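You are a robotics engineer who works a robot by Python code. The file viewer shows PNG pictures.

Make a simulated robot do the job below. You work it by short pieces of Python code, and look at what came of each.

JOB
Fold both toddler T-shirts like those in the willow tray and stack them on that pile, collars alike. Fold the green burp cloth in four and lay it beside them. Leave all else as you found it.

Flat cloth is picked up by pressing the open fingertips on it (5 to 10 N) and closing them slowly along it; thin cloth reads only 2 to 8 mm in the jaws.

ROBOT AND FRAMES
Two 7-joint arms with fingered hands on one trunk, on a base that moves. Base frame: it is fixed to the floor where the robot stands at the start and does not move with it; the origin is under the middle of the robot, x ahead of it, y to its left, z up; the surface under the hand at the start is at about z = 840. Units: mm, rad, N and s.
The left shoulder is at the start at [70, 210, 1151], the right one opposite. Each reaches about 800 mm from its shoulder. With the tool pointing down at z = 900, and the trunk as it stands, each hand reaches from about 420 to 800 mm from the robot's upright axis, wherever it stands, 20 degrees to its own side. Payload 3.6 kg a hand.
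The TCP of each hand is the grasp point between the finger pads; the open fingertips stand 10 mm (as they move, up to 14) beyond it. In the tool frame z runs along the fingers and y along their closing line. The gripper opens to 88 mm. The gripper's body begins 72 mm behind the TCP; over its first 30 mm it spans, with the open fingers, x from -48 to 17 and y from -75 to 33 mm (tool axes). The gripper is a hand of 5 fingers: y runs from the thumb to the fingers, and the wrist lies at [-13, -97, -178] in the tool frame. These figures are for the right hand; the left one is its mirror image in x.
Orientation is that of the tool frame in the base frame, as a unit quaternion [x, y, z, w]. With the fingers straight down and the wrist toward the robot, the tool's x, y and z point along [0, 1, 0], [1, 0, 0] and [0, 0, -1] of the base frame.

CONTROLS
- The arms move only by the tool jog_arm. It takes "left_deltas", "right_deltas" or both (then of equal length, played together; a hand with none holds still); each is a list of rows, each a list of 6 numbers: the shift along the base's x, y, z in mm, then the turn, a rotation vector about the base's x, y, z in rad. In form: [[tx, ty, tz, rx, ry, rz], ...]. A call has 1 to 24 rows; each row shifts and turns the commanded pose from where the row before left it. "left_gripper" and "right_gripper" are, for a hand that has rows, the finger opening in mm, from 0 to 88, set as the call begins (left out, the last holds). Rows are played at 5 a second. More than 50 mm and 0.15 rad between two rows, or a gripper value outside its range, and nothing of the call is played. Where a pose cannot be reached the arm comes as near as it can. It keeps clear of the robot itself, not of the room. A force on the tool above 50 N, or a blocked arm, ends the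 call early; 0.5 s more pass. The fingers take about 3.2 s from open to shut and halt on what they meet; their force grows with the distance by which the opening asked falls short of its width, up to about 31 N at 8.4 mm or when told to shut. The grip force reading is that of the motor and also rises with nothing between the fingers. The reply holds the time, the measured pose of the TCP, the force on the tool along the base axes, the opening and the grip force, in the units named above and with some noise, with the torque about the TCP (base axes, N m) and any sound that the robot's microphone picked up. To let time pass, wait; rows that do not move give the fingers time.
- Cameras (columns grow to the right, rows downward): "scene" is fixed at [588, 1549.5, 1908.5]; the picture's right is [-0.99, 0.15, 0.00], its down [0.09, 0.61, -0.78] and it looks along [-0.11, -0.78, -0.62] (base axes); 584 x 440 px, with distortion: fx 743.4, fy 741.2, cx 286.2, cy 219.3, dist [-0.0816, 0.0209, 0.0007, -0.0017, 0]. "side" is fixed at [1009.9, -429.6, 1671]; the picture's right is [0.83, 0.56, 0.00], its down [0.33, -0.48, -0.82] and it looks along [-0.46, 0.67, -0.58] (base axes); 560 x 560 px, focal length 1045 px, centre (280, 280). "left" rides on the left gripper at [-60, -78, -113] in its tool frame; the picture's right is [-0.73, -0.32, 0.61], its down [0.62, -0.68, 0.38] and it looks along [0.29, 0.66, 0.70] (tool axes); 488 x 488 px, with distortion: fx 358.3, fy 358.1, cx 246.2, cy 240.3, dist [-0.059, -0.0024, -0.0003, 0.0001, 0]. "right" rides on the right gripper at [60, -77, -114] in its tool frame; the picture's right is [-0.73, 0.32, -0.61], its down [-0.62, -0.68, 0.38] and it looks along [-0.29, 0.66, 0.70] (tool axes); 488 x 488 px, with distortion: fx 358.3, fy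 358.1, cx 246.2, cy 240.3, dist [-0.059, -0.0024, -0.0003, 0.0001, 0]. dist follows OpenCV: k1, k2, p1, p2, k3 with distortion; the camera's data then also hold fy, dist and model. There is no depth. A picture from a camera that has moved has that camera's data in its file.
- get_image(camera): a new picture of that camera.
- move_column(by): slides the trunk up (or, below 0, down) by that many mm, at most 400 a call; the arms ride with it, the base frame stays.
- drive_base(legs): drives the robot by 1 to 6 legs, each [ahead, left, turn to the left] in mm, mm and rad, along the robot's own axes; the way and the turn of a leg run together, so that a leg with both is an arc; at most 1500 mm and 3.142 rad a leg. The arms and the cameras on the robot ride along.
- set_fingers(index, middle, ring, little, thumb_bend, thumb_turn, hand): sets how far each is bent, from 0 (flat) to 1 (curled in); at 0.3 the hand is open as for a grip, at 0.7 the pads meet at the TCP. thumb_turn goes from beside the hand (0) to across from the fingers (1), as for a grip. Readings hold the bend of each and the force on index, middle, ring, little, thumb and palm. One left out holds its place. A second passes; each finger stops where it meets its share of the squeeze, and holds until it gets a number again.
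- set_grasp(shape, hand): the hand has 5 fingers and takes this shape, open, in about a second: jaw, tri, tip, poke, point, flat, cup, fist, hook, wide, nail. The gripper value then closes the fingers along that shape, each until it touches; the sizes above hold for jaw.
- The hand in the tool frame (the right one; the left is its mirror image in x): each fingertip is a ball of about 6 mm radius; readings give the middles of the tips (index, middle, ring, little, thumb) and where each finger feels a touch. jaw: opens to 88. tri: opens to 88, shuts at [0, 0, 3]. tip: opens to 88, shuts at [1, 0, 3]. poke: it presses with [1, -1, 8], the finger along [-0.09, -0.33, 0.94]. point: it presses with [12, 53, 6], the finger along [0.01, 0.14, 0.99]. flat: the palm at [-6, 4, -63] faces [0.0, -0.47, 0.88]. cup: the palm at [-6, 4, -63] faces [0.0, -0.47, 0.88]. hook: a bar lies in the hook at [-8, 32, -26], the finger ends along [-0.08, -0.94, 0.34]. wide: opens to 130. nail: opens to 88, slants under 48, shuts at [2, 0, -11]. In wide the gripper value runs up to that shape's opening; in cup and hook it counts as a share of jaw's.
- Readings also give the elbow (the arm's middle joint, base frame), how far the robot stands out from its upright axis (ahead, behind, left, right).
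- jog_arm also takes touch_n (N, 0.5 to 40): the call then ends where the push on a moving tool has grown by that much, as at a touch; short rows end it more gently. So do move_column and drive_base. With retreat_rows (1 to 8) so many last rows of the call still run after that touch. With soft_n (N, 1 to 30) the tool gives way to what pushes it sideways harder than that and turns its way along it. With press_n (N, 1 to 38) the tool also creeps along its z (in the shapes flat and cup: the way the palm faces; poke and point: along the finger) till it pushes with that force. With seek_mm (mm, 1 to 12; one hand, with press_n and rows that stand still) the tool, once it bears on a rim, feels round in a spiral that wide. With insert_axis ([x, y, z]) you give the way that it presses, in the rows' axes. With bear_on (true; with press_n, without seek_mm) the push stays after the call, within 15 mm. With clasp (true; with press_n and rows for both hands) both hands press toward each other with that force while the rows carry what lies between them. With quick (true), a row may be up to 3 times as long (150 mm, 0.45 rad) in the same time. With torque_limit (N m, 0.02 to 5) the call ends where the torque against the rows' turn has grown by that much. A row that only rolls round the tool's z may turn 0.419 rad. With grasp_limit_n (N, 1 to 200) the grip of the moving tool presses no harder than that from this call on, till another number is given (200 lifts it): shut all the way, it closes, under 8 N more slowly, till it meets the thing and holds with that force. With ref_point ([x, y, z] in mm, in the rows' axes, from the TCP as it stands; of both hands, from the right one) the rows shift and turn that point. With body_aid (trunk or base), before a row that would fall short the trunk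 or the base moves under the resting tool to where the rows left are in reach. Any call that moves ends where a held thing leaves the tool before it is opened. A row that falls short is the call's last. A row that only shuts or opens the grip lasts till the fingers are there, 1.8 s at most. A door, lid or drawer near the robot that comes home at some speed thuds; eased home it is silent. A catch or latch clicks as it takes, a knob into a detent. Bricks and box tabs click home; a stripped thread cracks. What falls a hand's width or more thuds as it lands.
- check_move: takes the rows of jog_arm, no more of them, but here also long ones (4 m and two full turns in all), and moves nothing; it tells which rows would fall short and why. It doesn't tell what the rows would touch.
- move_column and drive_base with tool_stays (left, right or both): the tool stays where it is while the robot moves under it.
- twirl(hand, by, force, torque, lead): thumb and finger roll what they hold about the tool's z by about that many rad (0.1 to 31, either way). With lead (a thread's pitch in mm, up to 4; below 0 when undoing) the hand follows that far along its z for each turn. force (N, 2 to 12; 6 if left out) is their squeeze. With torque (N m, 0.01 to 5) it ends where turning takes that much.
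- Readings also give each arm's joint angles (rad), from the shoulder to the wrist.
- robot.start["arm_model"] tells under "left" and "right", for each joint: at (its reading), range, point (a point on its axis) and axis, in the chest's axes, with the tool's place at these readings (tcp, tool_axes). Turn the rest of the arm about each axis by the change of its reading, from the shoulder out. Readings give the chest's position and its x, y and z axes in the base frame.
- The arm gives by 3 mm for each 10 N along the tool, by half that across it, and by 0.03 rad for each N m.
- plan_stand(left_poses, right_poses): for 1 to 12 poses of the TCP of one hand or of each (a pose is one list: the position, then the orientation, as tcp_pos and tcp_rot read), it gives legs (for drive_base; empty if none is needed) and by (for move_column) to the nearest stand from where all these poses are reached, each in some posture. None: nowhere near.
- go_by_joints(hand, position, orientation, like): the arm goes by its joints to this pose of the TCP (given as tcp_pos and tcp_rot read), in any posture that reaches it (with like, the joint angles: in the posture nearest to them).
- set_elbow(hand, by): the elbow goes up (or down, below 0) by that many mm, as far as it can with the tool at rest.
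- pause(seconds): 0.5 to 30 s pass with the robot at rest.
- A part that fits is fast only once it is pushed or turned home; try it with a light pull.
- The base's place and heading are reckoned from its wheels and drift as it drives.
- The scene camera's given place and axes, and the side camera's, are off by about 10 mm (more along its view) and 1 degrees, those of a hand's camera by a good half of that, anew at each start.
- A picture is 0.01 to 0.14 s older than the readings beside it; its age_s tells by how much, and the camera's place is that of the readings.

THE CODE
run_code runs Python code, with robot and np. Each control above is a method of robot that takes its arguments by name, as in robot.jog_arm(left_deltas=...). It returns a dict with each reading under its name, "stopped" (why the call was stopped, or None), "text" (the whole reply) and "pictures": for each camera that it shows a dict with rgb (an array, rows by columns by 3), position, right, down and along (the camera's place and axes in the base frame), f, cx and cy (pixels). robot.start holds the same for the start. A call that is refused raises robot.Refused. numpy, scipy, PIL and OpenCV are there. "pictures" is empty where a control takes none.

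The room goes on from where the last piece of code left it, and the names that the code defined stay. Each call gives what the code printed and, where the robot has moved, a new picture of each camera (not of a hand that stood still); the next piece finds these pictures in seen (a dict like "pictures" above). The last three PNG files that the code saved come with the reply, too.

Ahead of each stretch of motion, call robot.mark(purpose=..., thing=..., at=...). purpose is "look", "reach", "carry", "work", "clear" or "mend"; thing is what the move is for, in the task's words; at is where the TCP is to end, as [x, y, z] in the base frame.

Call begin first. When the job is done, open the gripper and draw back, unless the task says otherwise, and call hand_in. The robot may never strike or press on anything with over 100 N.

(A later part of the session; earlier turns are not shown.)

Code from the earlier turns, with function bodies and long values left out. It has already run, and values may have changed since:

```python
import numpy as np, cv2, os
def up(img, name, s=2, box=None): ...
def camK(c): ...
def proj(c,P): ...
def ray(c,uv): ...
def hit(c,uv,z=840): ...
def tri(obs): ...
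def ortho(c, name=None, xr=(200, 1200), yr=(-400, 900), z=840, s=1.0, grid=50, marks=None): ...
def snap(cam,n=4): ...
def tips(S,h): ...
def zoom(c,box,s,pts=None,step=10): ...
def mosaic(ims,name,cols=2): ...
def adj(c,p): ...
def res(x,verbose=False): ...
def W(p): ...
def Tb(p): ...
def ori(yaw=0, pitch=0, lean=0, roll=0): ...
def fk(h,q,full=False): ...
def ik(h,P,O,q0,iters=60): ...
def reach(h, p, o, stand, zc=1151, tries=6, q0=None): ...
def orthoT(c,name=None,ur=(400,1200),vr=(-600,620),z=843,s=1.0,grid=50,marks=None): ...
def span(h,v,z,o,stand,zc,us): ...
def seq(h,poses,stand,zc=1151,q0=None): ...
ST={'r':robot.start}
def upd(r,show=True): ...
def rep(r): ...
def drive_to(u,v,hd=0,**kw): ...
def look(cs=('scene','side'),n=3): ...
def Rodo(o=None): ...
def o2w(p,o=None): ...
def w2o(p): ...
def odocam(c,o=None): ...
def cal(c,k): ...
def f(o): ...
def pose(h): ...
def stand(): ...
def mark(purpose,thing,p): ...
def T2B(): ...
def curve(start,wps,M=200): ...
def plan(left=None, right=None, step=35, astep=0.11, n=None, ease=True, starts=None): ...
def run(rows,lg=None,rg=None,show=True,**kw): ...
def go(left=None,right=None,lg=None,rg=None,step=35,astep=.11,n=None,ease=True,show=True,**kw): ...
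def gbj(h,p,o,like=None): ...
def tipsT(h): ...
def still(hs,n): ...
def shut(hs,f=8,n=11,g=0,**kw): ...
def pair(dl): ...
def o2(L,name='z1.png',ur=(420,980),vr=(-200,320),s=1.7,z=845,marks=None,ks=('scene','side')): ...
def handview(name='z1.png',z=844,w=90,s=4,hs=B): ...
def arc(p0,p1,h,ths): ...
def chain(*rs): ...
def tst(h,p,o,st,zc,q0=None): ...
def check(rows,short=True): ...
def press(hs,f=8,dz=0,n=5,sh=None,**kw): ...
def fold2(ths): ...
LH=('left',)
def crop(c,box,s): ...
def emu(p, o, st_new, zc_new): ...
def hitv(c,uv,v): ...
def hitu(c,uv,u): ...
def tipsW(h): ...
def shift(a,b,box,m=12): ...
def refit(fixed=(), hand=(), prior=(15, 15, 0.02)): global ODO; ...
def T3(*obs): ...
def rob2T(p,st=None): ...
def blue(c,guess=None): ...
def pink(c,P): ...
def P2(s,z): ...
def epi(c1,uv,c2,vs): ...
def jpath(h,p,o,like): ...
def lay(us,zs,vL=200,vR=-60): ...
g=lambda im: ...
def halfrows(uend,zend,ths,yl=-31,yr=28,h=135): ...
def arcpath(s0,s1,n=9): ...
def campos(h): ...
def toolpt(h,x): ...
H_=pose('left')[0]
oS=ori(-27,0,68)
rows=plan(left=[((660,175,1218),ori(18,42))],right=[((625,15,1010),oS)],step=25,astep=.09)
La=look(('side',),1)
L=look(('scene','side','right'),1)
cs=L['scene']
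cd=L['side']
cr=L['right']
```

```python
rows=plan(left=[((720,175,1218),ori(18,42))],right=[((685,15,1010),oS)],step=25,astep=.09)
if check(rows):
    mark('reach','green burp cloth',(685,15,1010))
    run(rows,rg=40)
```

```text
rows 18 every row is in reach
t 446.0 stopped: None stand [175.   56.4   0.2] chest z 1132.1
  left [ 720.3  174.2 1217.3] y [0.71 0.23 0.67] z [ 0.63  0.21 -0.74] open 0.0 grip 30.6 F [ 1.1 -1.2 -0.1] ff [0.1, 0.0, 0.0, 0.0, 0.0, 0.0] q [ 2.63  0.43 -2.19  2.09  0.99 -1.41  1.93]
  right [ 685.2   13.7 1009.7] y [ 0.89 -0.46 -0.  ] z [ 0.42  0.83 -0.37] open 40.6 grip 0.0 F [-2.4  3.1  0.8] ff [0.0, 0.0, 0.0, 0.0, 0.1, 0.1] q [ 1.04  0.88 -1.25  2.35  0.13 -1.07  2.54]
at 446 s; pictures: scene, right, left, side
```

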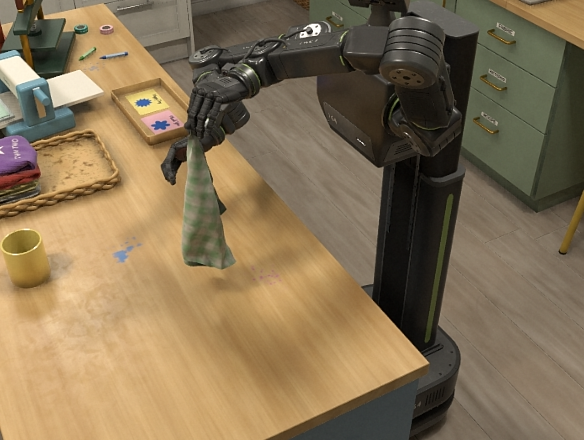

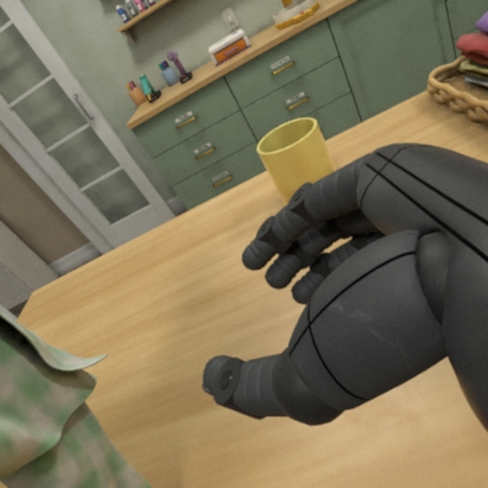

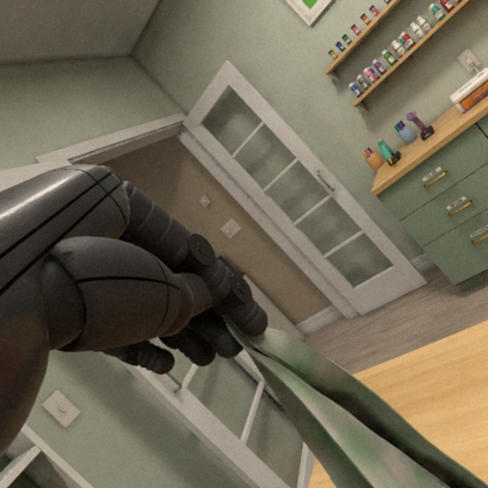

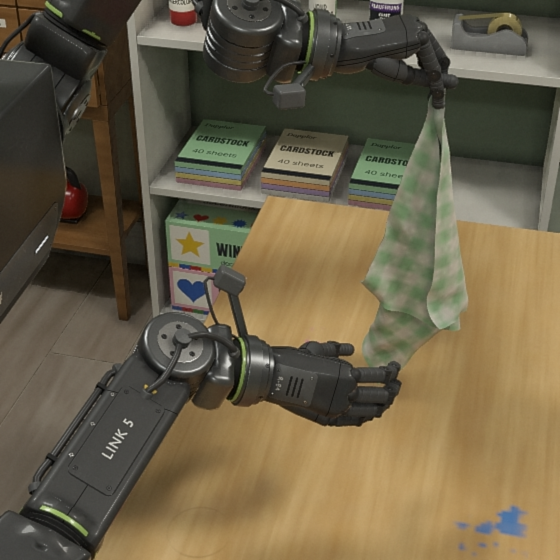

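```python
La=look(('side','right'),1); L=look(('scene','side','right'),1)
print(np.abs(La['side']['rgb'].astype(int)-L['side']['rgb'])[200:370,350:480].mean())
cs=L['scene']; cd=L['side']; cr=L['right']
mosaic([g(zoom(cd,(350,220,480,380),5.6)),zoom(cr,(0,280,170,488),4.31)],'z1.png')
mosaic([g(zoom(cs,(150,150,260,280),7)),zoom(La['right'],(0,280,170,488),4.375)],'z2.png')
```

```text
0.9566968325791855
at 449 s; pictures: z1.png, z2.png
```

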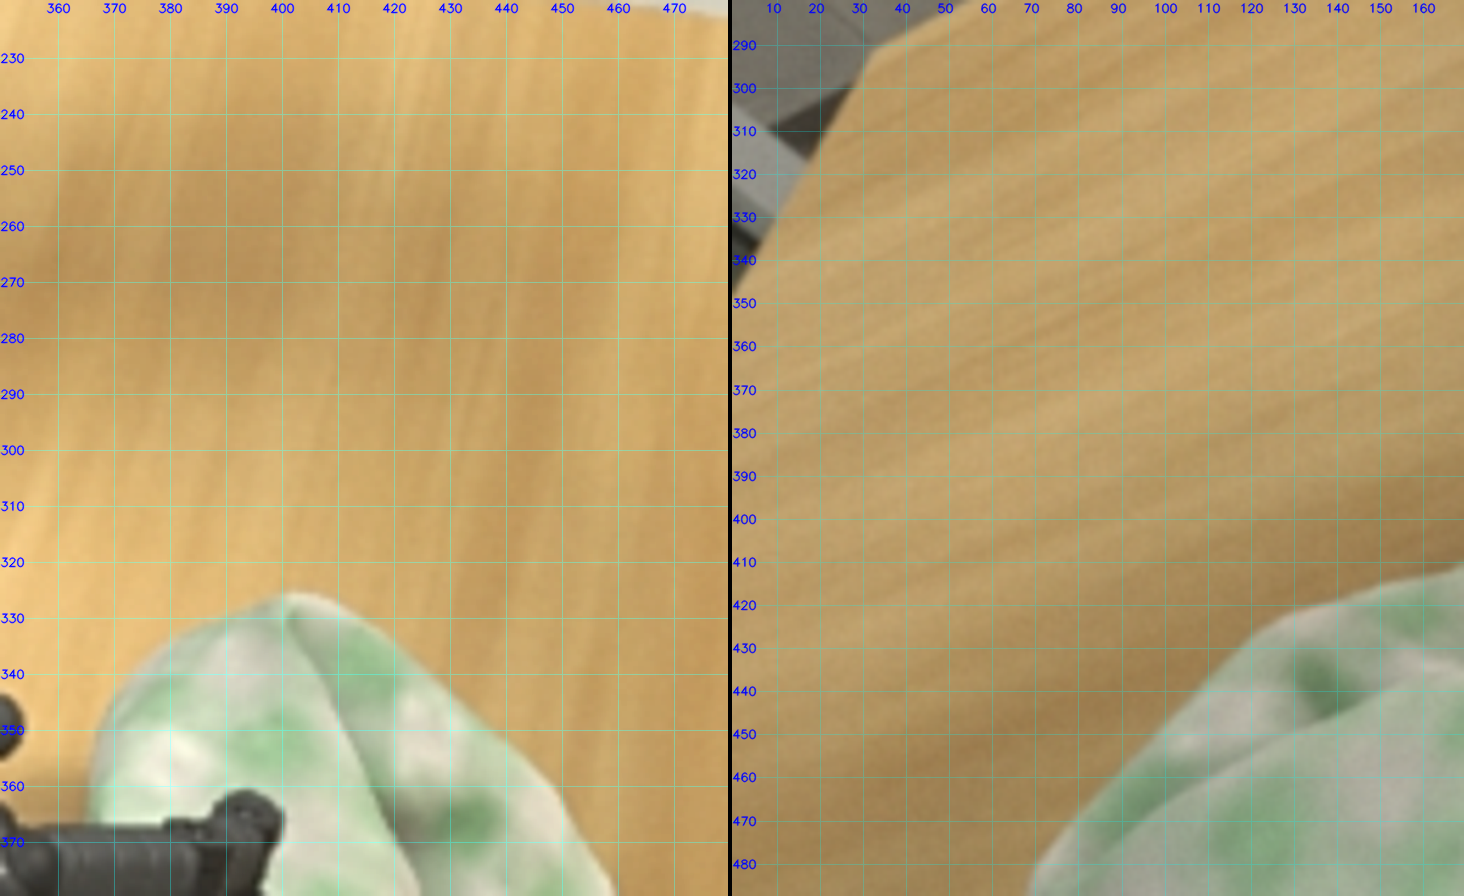

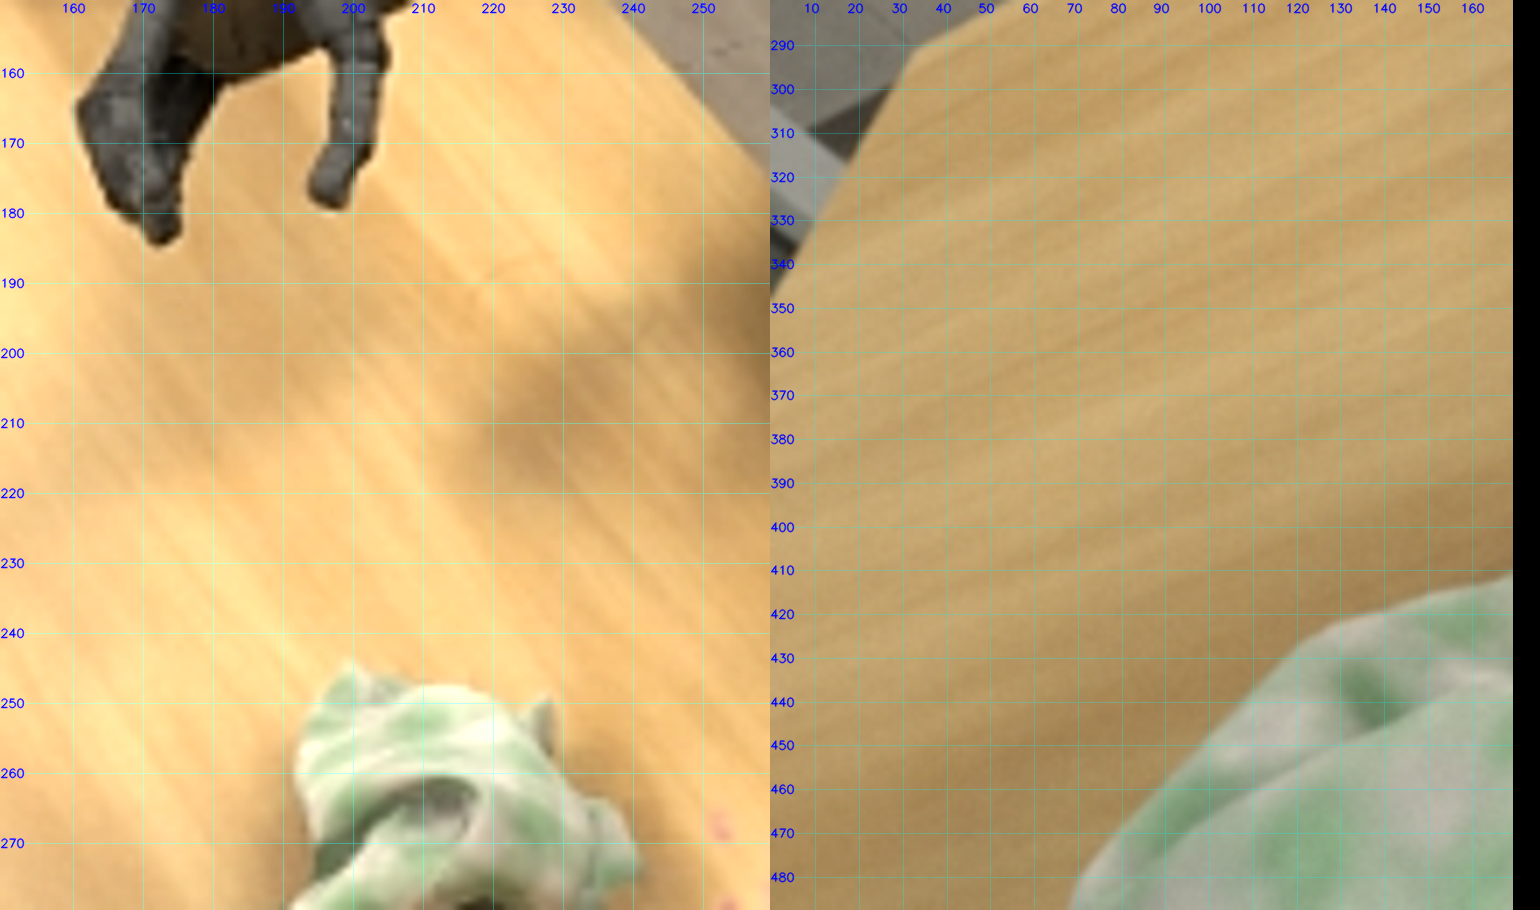

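```python
L=look(('scene','side','right','left'),4)
cs=L['scene']; cd=L['side']; cr=L['right']; cl=L['left']
mosaic([g(zoom(cs,(170,230,260,315),10)),g(zoom(cd,(340,310,480,440),6.5))],'z1.png')
mosaic([cs['rgb'],cd['rgb'],cr['rgb'],cl['rgb']],'z2.png',2)
o2(L,'z3.png',ur=(600,820),vr=(60,300),s=3.5,z=850)
```

```text
at 449 s; pictures: z1.png, z2.png, z3.png
```

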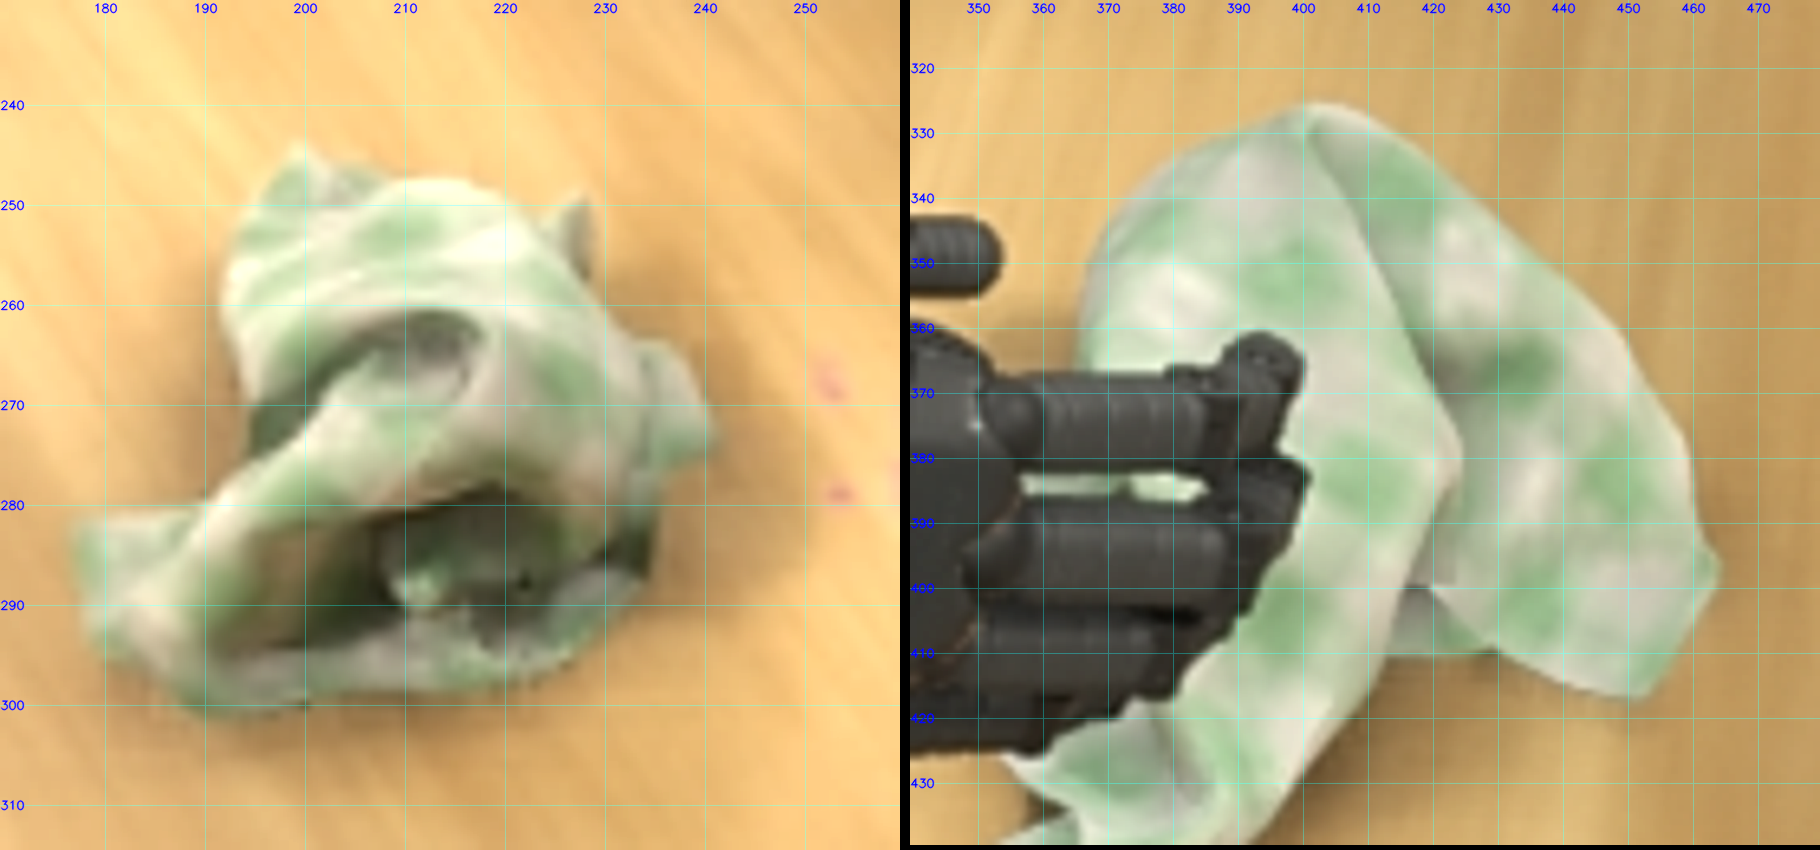

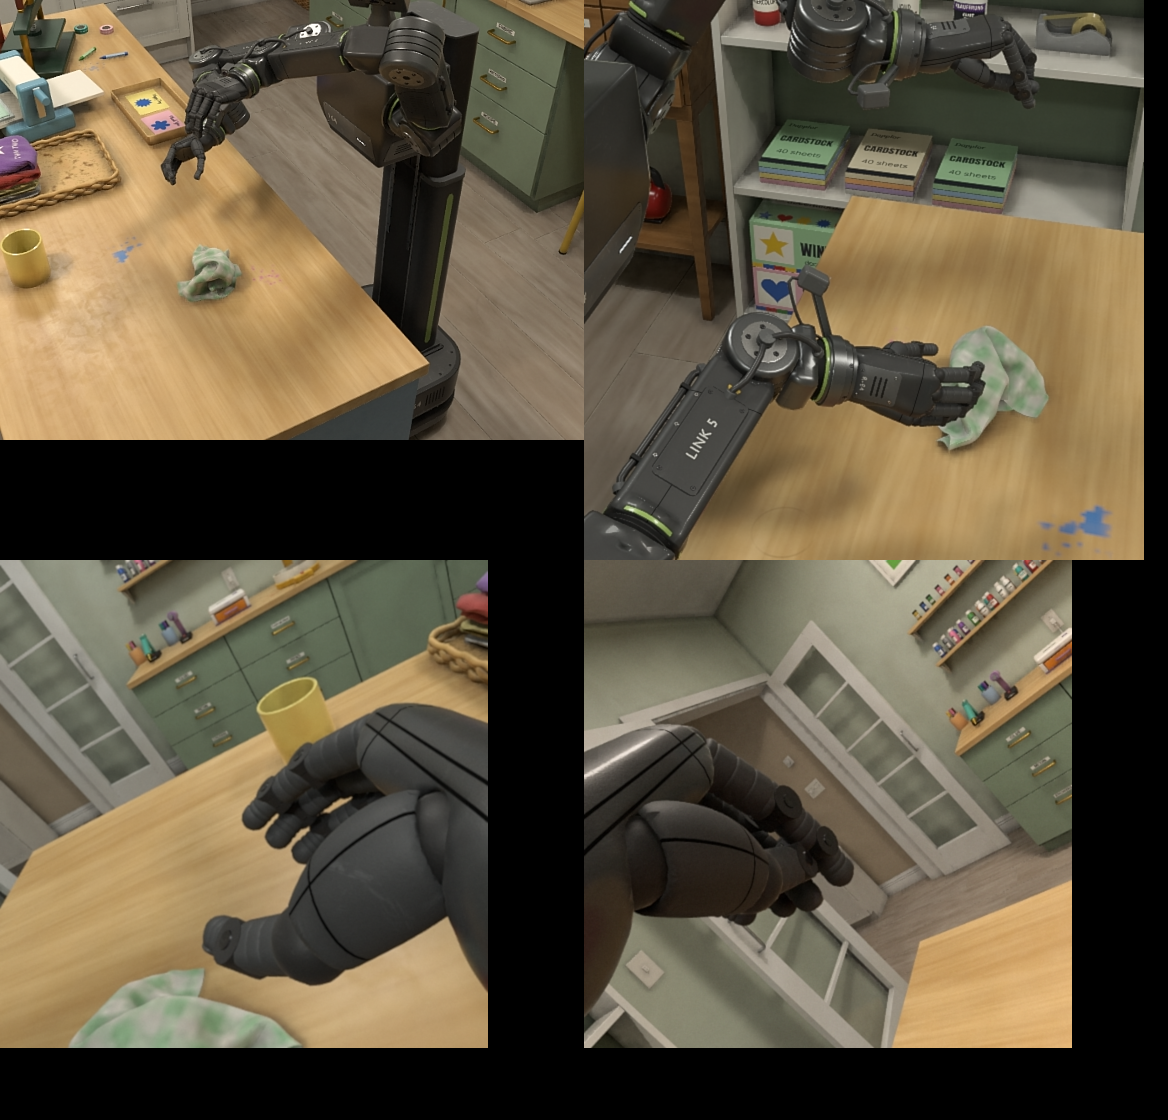

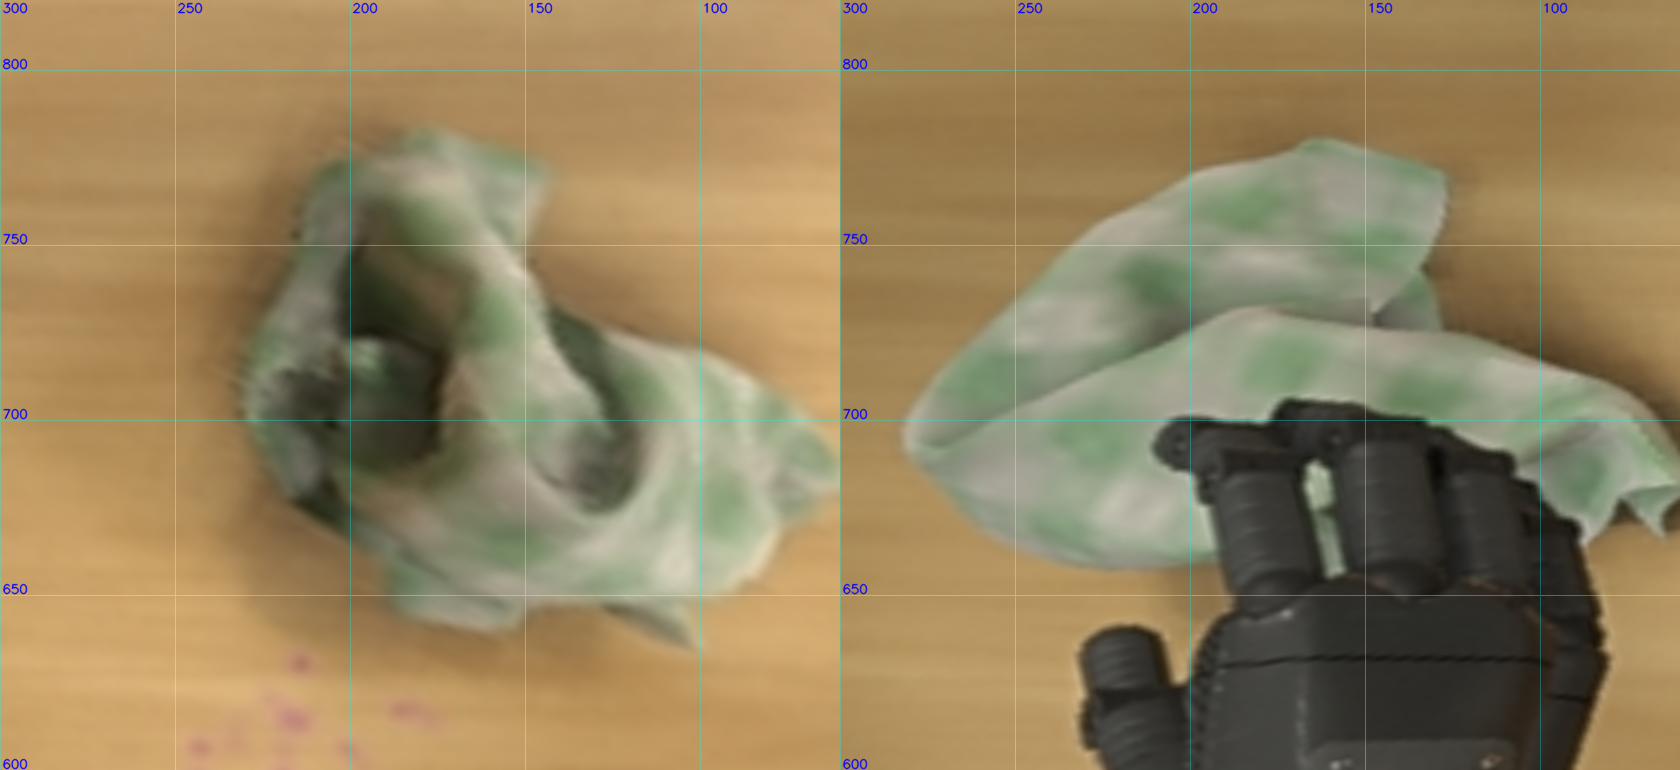

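```python
rows=plan(left=[((690,215,1100),ori(-15,20)),((670,215,985),ori(-42,0))],right=[((675,0,985),ori(-12,0,32)),((665,5,940),ori(0,0))],step=32,astep=.12)
if check(rows):
    mark('mend','green burp cloth',(670,215,985))
    run(rows,lg=34,rg=34)
    L=look(('scene','side','right','left'),3)
    cs=L['scene']; cd=L['side']; cr=L['right']; cl=L['left']
    mosaic([zoom(cl,(200,130,488,430),3.2,None,20),zoom(cr,(0,150,260,450),3.2,None,20)],'z1.png')
    print(ST['r']['left_fingertips'])
```

```text
rows 14 every row is in reach
t 452.9 stopped: None stand [175.   56.4   0.2] chest z 1132.1
  left [669.9 215.5 985.5] y [ 0.74 -0.67 -0.  ] z [-0.  0. -1.] open 34.3 grip 0.1 F [-0.6 -0.3  0.7] ff [0.1, 0.0, 0.0, 0.0, 0.1, 0.1] q [ 2.13  0.98 -2.13  2.06  1.58 -0.74  0.35]
  right [664.1   5.6 939.3] y [1.   0.   0.01] z [ 0.01 -0.   -1.  ] open 34.3 grip 0.1 F [0.1 0.8 1.5] ff [0.1, 0.0, 0.1, 0.0, 0.1, 0.0] q [ 1.86  0.53 -1.93  2.11  1.   -1.3   1.72]
[[-5.5, 22.2, 3.3], [8.4, 23.2, 2.8], [22.8, 23.1, 1.3], [36.4, 24.5, -11.0], [-0.4, -22.7, 2.1]]
at 453 s; pictures: scene, right, left, side, z1.png
```

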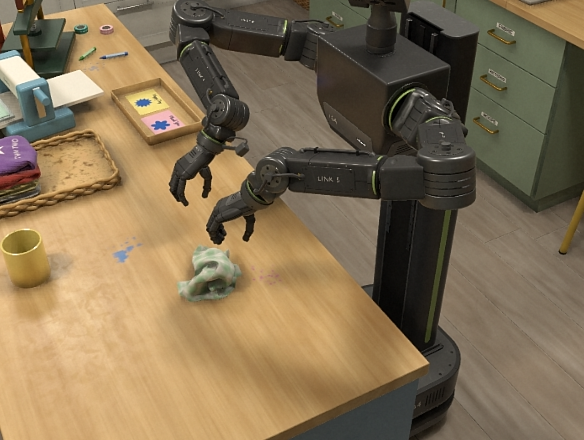

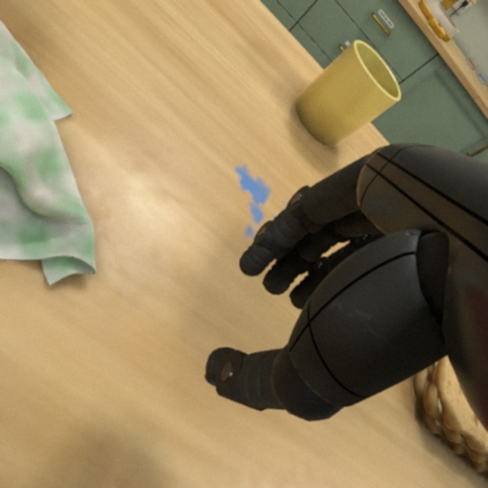

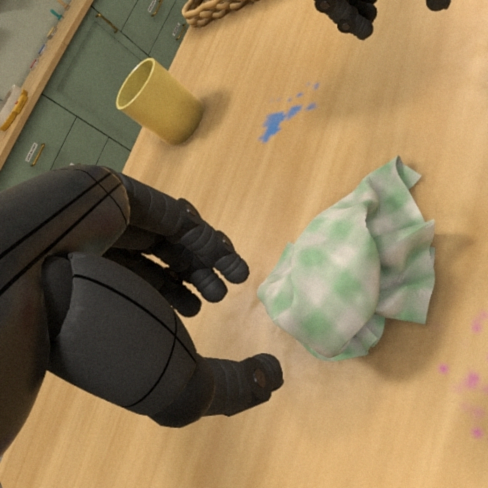

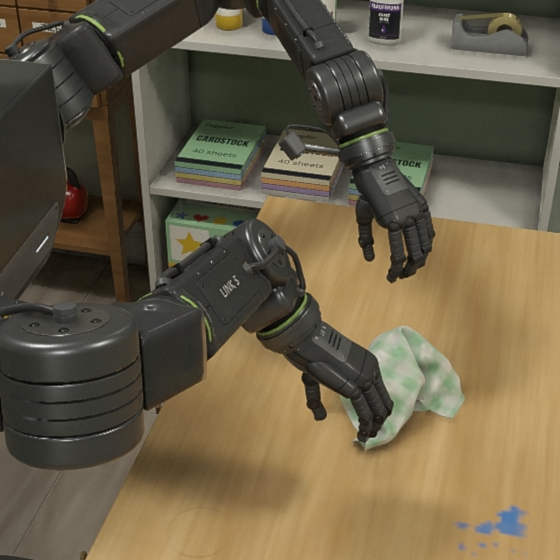

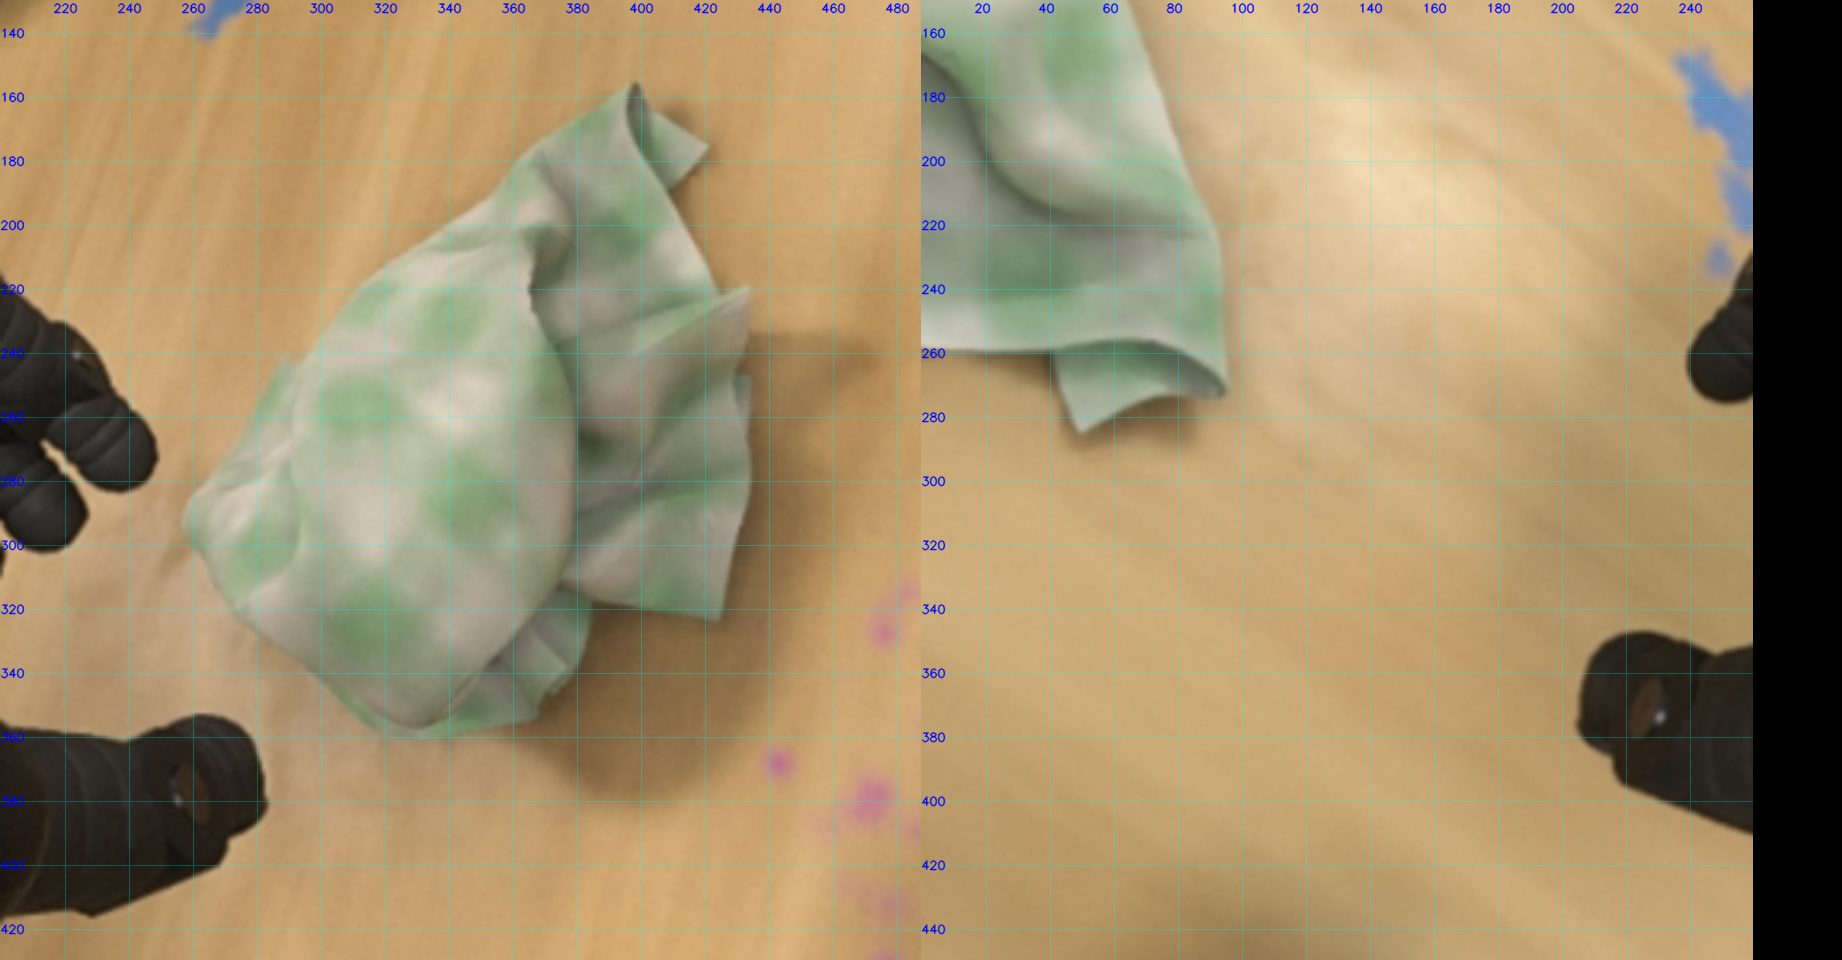

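```python
print('C1',T3((cl,(421.5,175)),(cr,(49,285))),'fold',T3((cl,(398,156)),(cr,(95,272))))
print('C2',T3((cl,(425,323)),(cs,(241.5,273.5))),'pleat',T3((cl,(434,220)),(cs,(228,249))),'C2 inner',T3((cl,(375,311)),(cs,(234,277))))
print('far',T3((cl,(288,242)),(cr,(72,113))),T3((cd,(452,417)),(cs,(177,282))),T3((cd,(464,397)),(cs,(179,295))), T3((cd,(413,411)),(cr,(72,113))))
mosaic([crop(cl,(330,140,470,370),4.2),g(zoom(cs,(205,235,255,300),14.86,None,5))],'z1.png')
mosaic([orthoT(cl,None,(600,800),(30,250),850,4,20),orthoT(cr,None,(600,800),(30,250),848,4,20)],'z2.png')
```

```text
C1 ([664.0, 73.0, 847.0], [0.2, 0.2]) fold ([682.0, 59.0, 853.0], [0.5, 0.5])
C2 ([642.0, 182.0, 845.0], [0.6, 0.6]) pleat ([642.0, 119.0, 867.0], [0.3, 0.3]) C2 inner ([667.0, 187.0, 854.0], [5.4, 5.4])
far ([768.0, 137.0, 845.0], [0.2, 0.2]) ([770.0, 136.0, 842.0], [0.2, 0.2]) ([781.0, 173.0, 842.0], [0.4, 0.4]) ([733.0, 118.0, 872.0], [11.9, 11.9])
at 453 s; pictures: z1.png, z2.png
```

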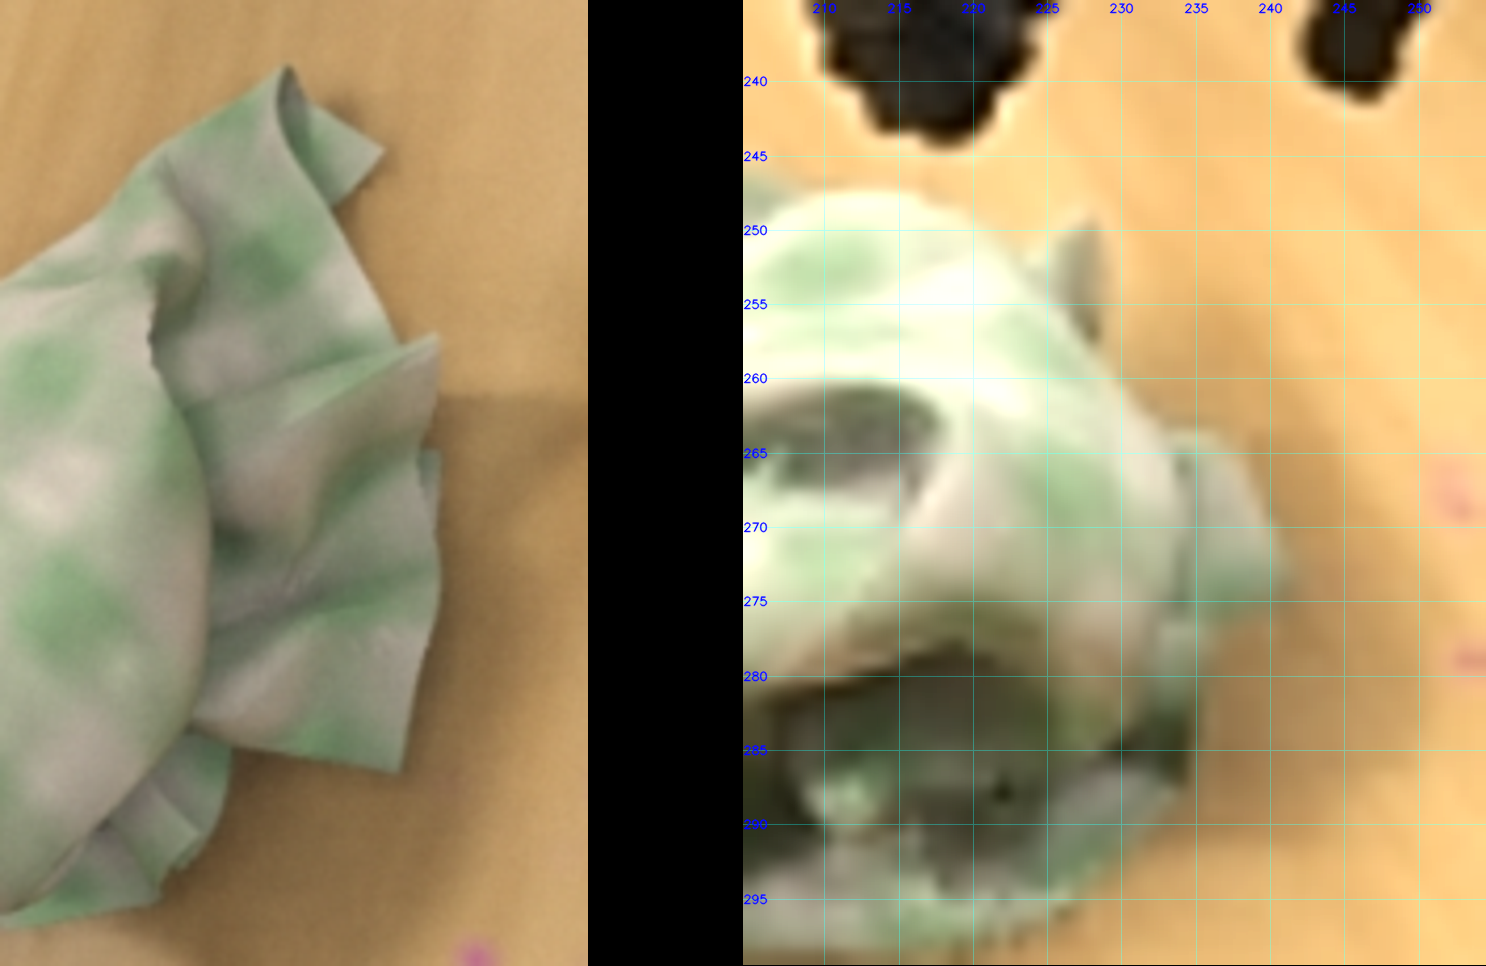

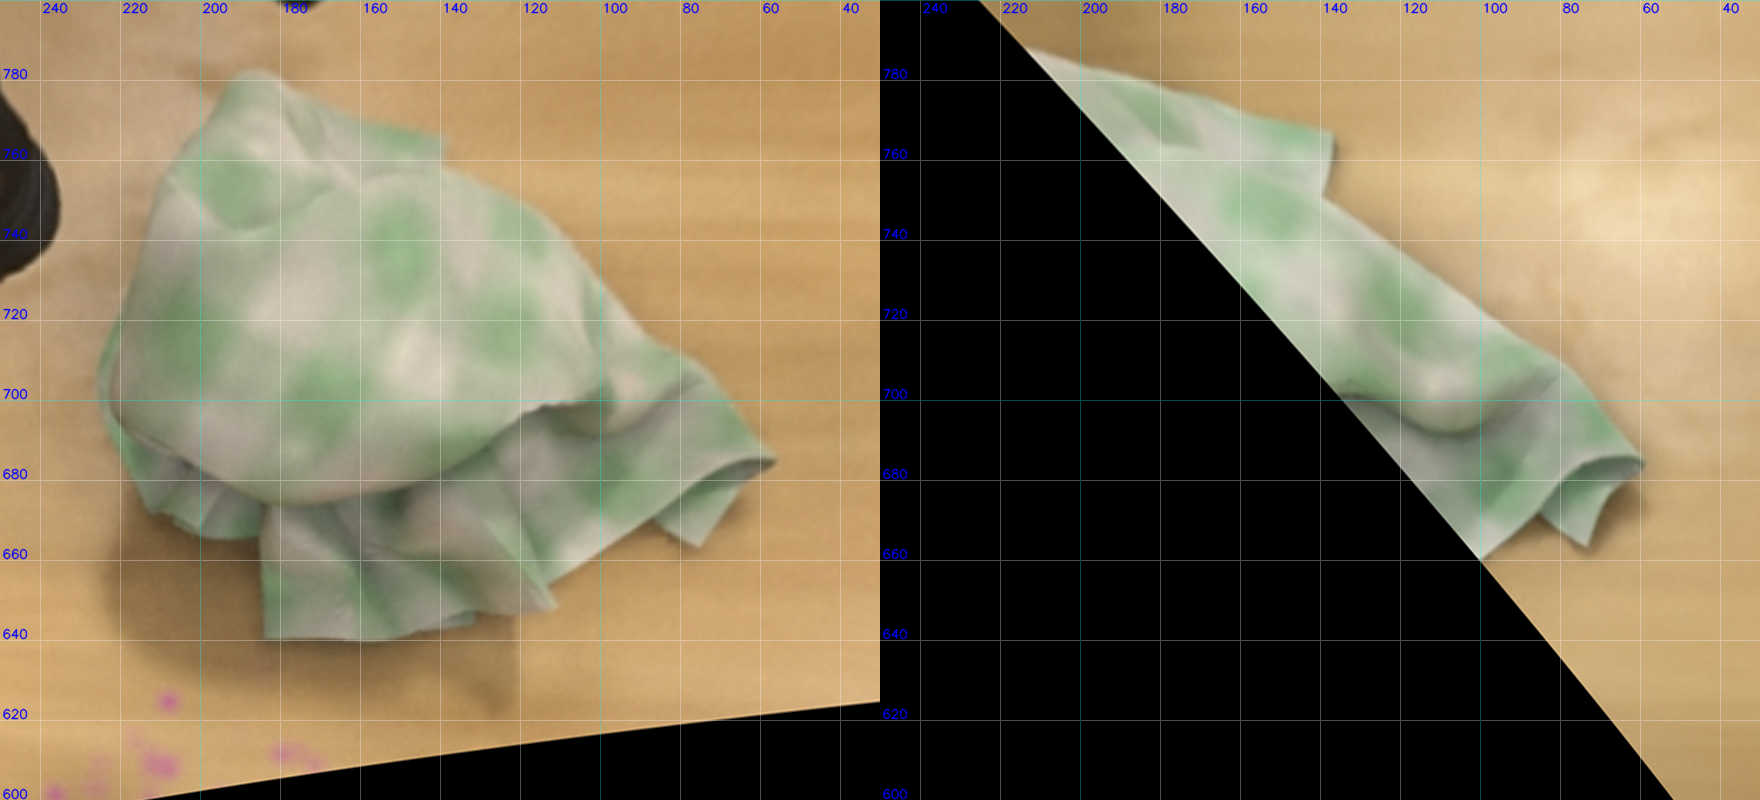

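```python
oC2=ori(-88,0,4)
rows=plan(left=[((640,178,915),ori(-76,0,4)),((636,160,868),oC2)],step=28,astep=.12)
if check(rows):
    mark('mend','green burp cloth',(636,160,868))
    run(rows,lg=26)
    L=look(('scene','side','left'),2); cl=L['left']
    mosaic([crop(cl,(130,130,430,430),3),orthoT(cl,None,(600,720),(100,220),844,7.5,20,marks=tipsT('left'))],'z1.png')
    print(tipsT('left').round())
```

```text
rows 10 every row is in reach
t 455.4 stopped: None stand [175.   56.4   0.2] chest z 1132.2
  left [635.5 159.8 867.5] y [ 0.04 -1.   -0.  ] z [ 0.06  0.   -1.  ] open 24.2 grip 0.0 F [-0.9  0.5  0.9] ff [0.0, 0.1, 0.1, 0.1, 0.1, 0.0] q [ 1.69  0.84 -2.    1.92  1.92 -0.65 -0.74]
  right [663.9   5.4 939.2] y [1.   0.   0.01] z [ 0.01 -0.   -1.  ] open 34.3 grip 0.1 F [-0.1  0.3  1.6] ff [0.0, 0.0, 0.0, 0.0, 0.0, 0.1] q [ 1.86  0.53 -1.93  2.11  1.   -1.3   1.72]
[[632. 141. 865.]
 [645. 141. 865.]
 [659. 141. 869.]
 [672. 140. 880.]
 [635. 179. 864.]]
at 455 s; pictures: scene, left, side, z1.png
```

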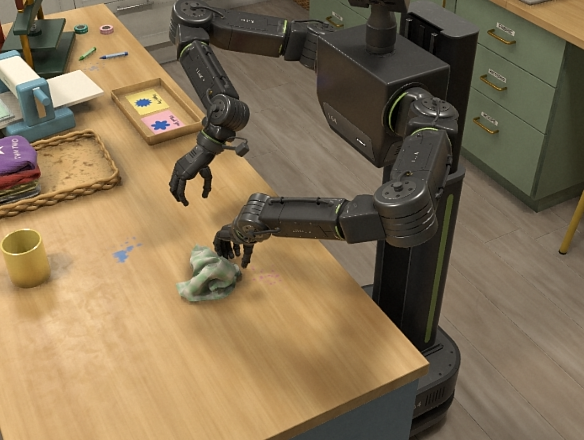

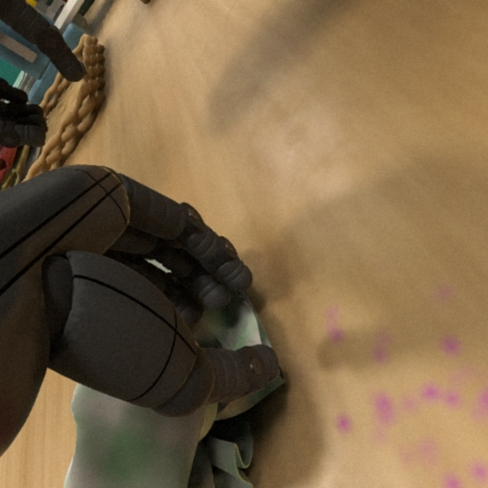

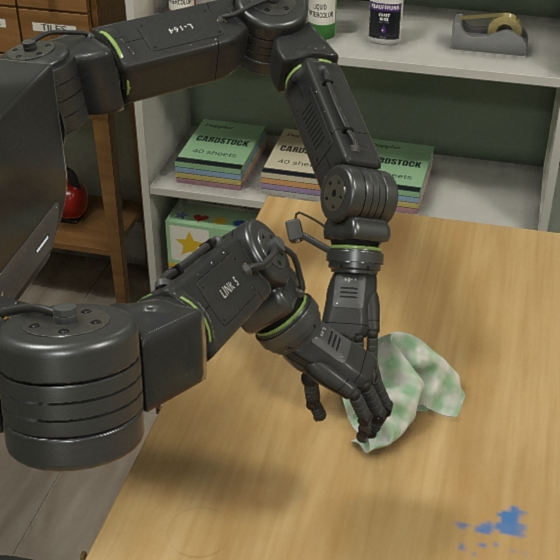

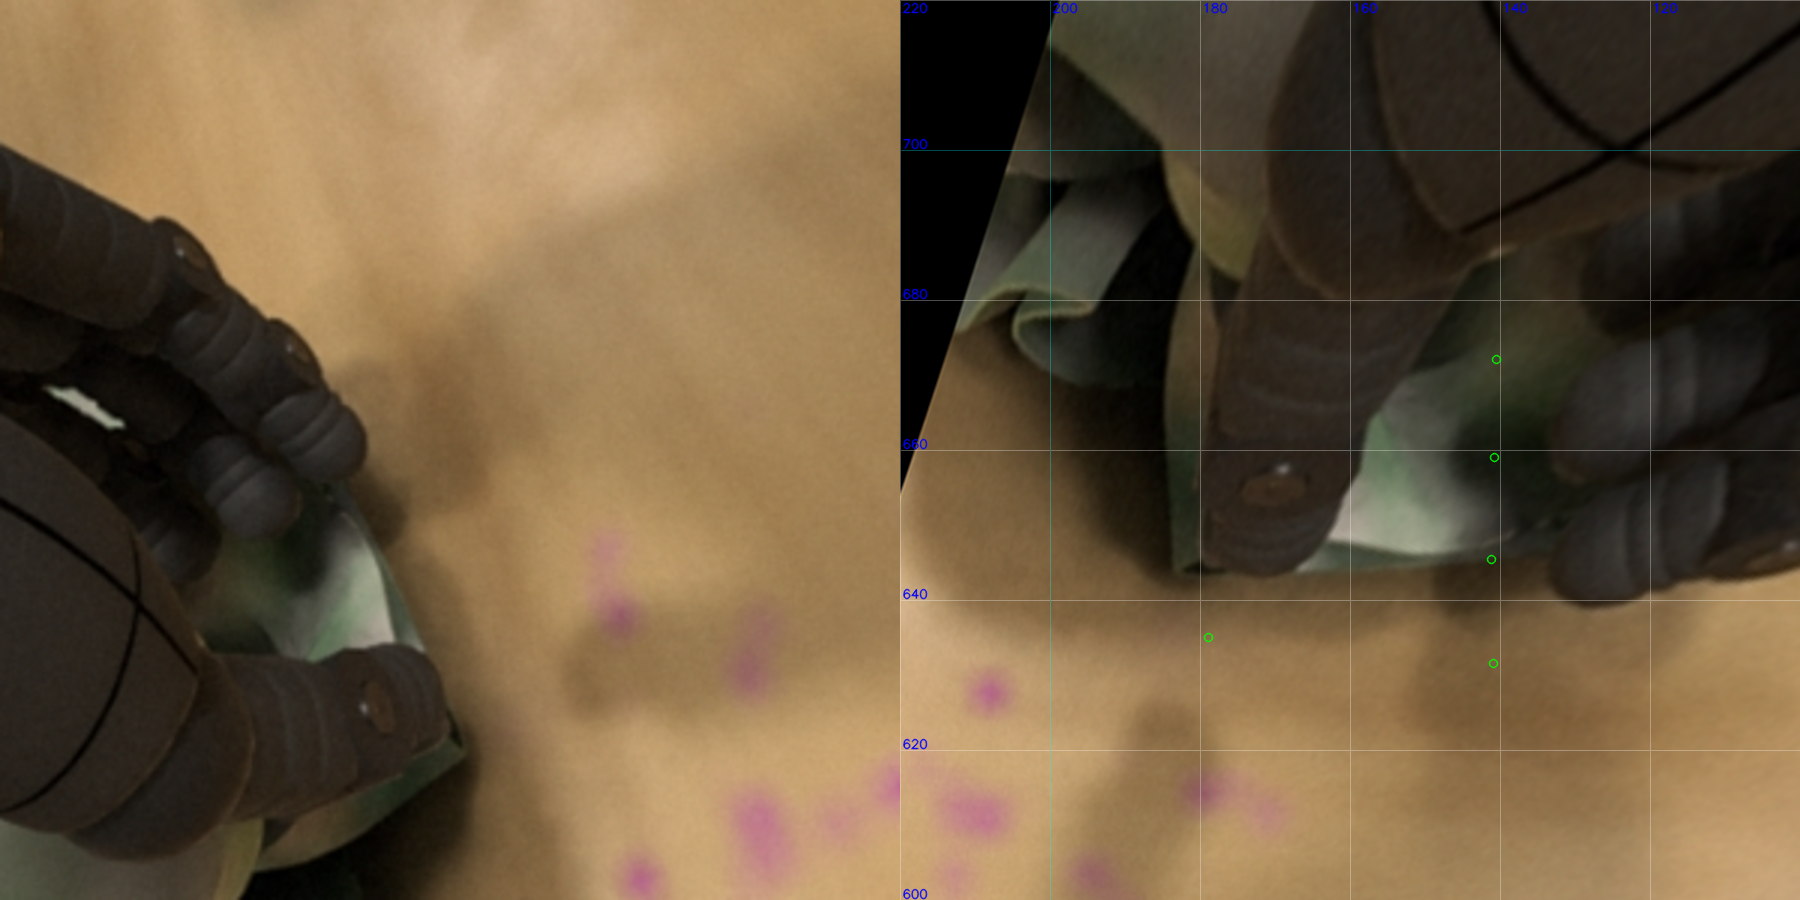

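```python
mark('mend','green burp cloth',(654,160,850))
go(left=[((654,160,862),oC2)],n=3,ease=False,show=False)
press(LH,7,12,6)
if Tb(ST['r']['left_ft_force'])[2]>4: shut(LH,7,7,grasp_limit_n=15)
print(ST['r']['left_fingertips'])
L=look(('scene','side','left'),2); cl=L['left']
mosaic([g(crop(cl,(130,200,418,488),3)),g(crop(L['scene'],(170,210,270,310),8.64))],'z1.png')
```

```text
t 457.9 stopped: None stand [175.   56.4   0.2] chest z 1129.6
  left [654.5 158.7 850.6] y [ 0.03 -1.    0.  ] z [ 0.07 -0.   -1.  ] open 25.4 grip 0.1 F [-1.4 -1.   8.2] ff [0.0, 0.1, 0.1, 0.0, 0.0, 0.0] q [ 1.65  0.8  -2.    1.82  1.98 -0.64 -0.84]
  right [664.    4.8 939.2] y [1.   0.   0.01] z [ 0.01 -0.   -1.  ] open 34.3 grip 0.1 F [0.1 0.6 1.5] ff [0.0, 0.0, 0.1, 0.0, 0.0, 0.0] q [ 1.87  0.53 -1.93  2.11  1.01 -1.3   1.72]
t 460.9 stopped: None stand [175.   56.4   0.2] chest z 1129.7
  left [655.  159.4 851.4] y [ 0.03 -1.   -0.  ] z [ 0.08  0.   -1.  ] open 0.0 grip 15.1 F [0.8 0.1 6.7] ff [0.0, 0.1, 0.1, 0.0, 0.0, 0.2] q [ 1.65  0.8  -2.    1.82  1.97 -0.64 -0.83]
  right [664.2   4.9 939.4] y [1.   0.   0.01] z [ 0.01 -0.   -1.  ] open 34.3 grip 0.0 F [0.3 0.5 1.2] ff [0.0, 0.0, 0.0, 0.0, 0.0, 0.0] q [ 1.87  0.53 -1.93  2.11  1.01 -1.3   1.72]
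[[-6.3, 4.3, 4.2], [8.5, 2.8, 4.2], [22.8, -1.3, 0.9], [36.3, 0.4, -10.6], [0.1, -6.3, 2.8]]
at 461 s; pictures: scene, left, side, z1.png
```

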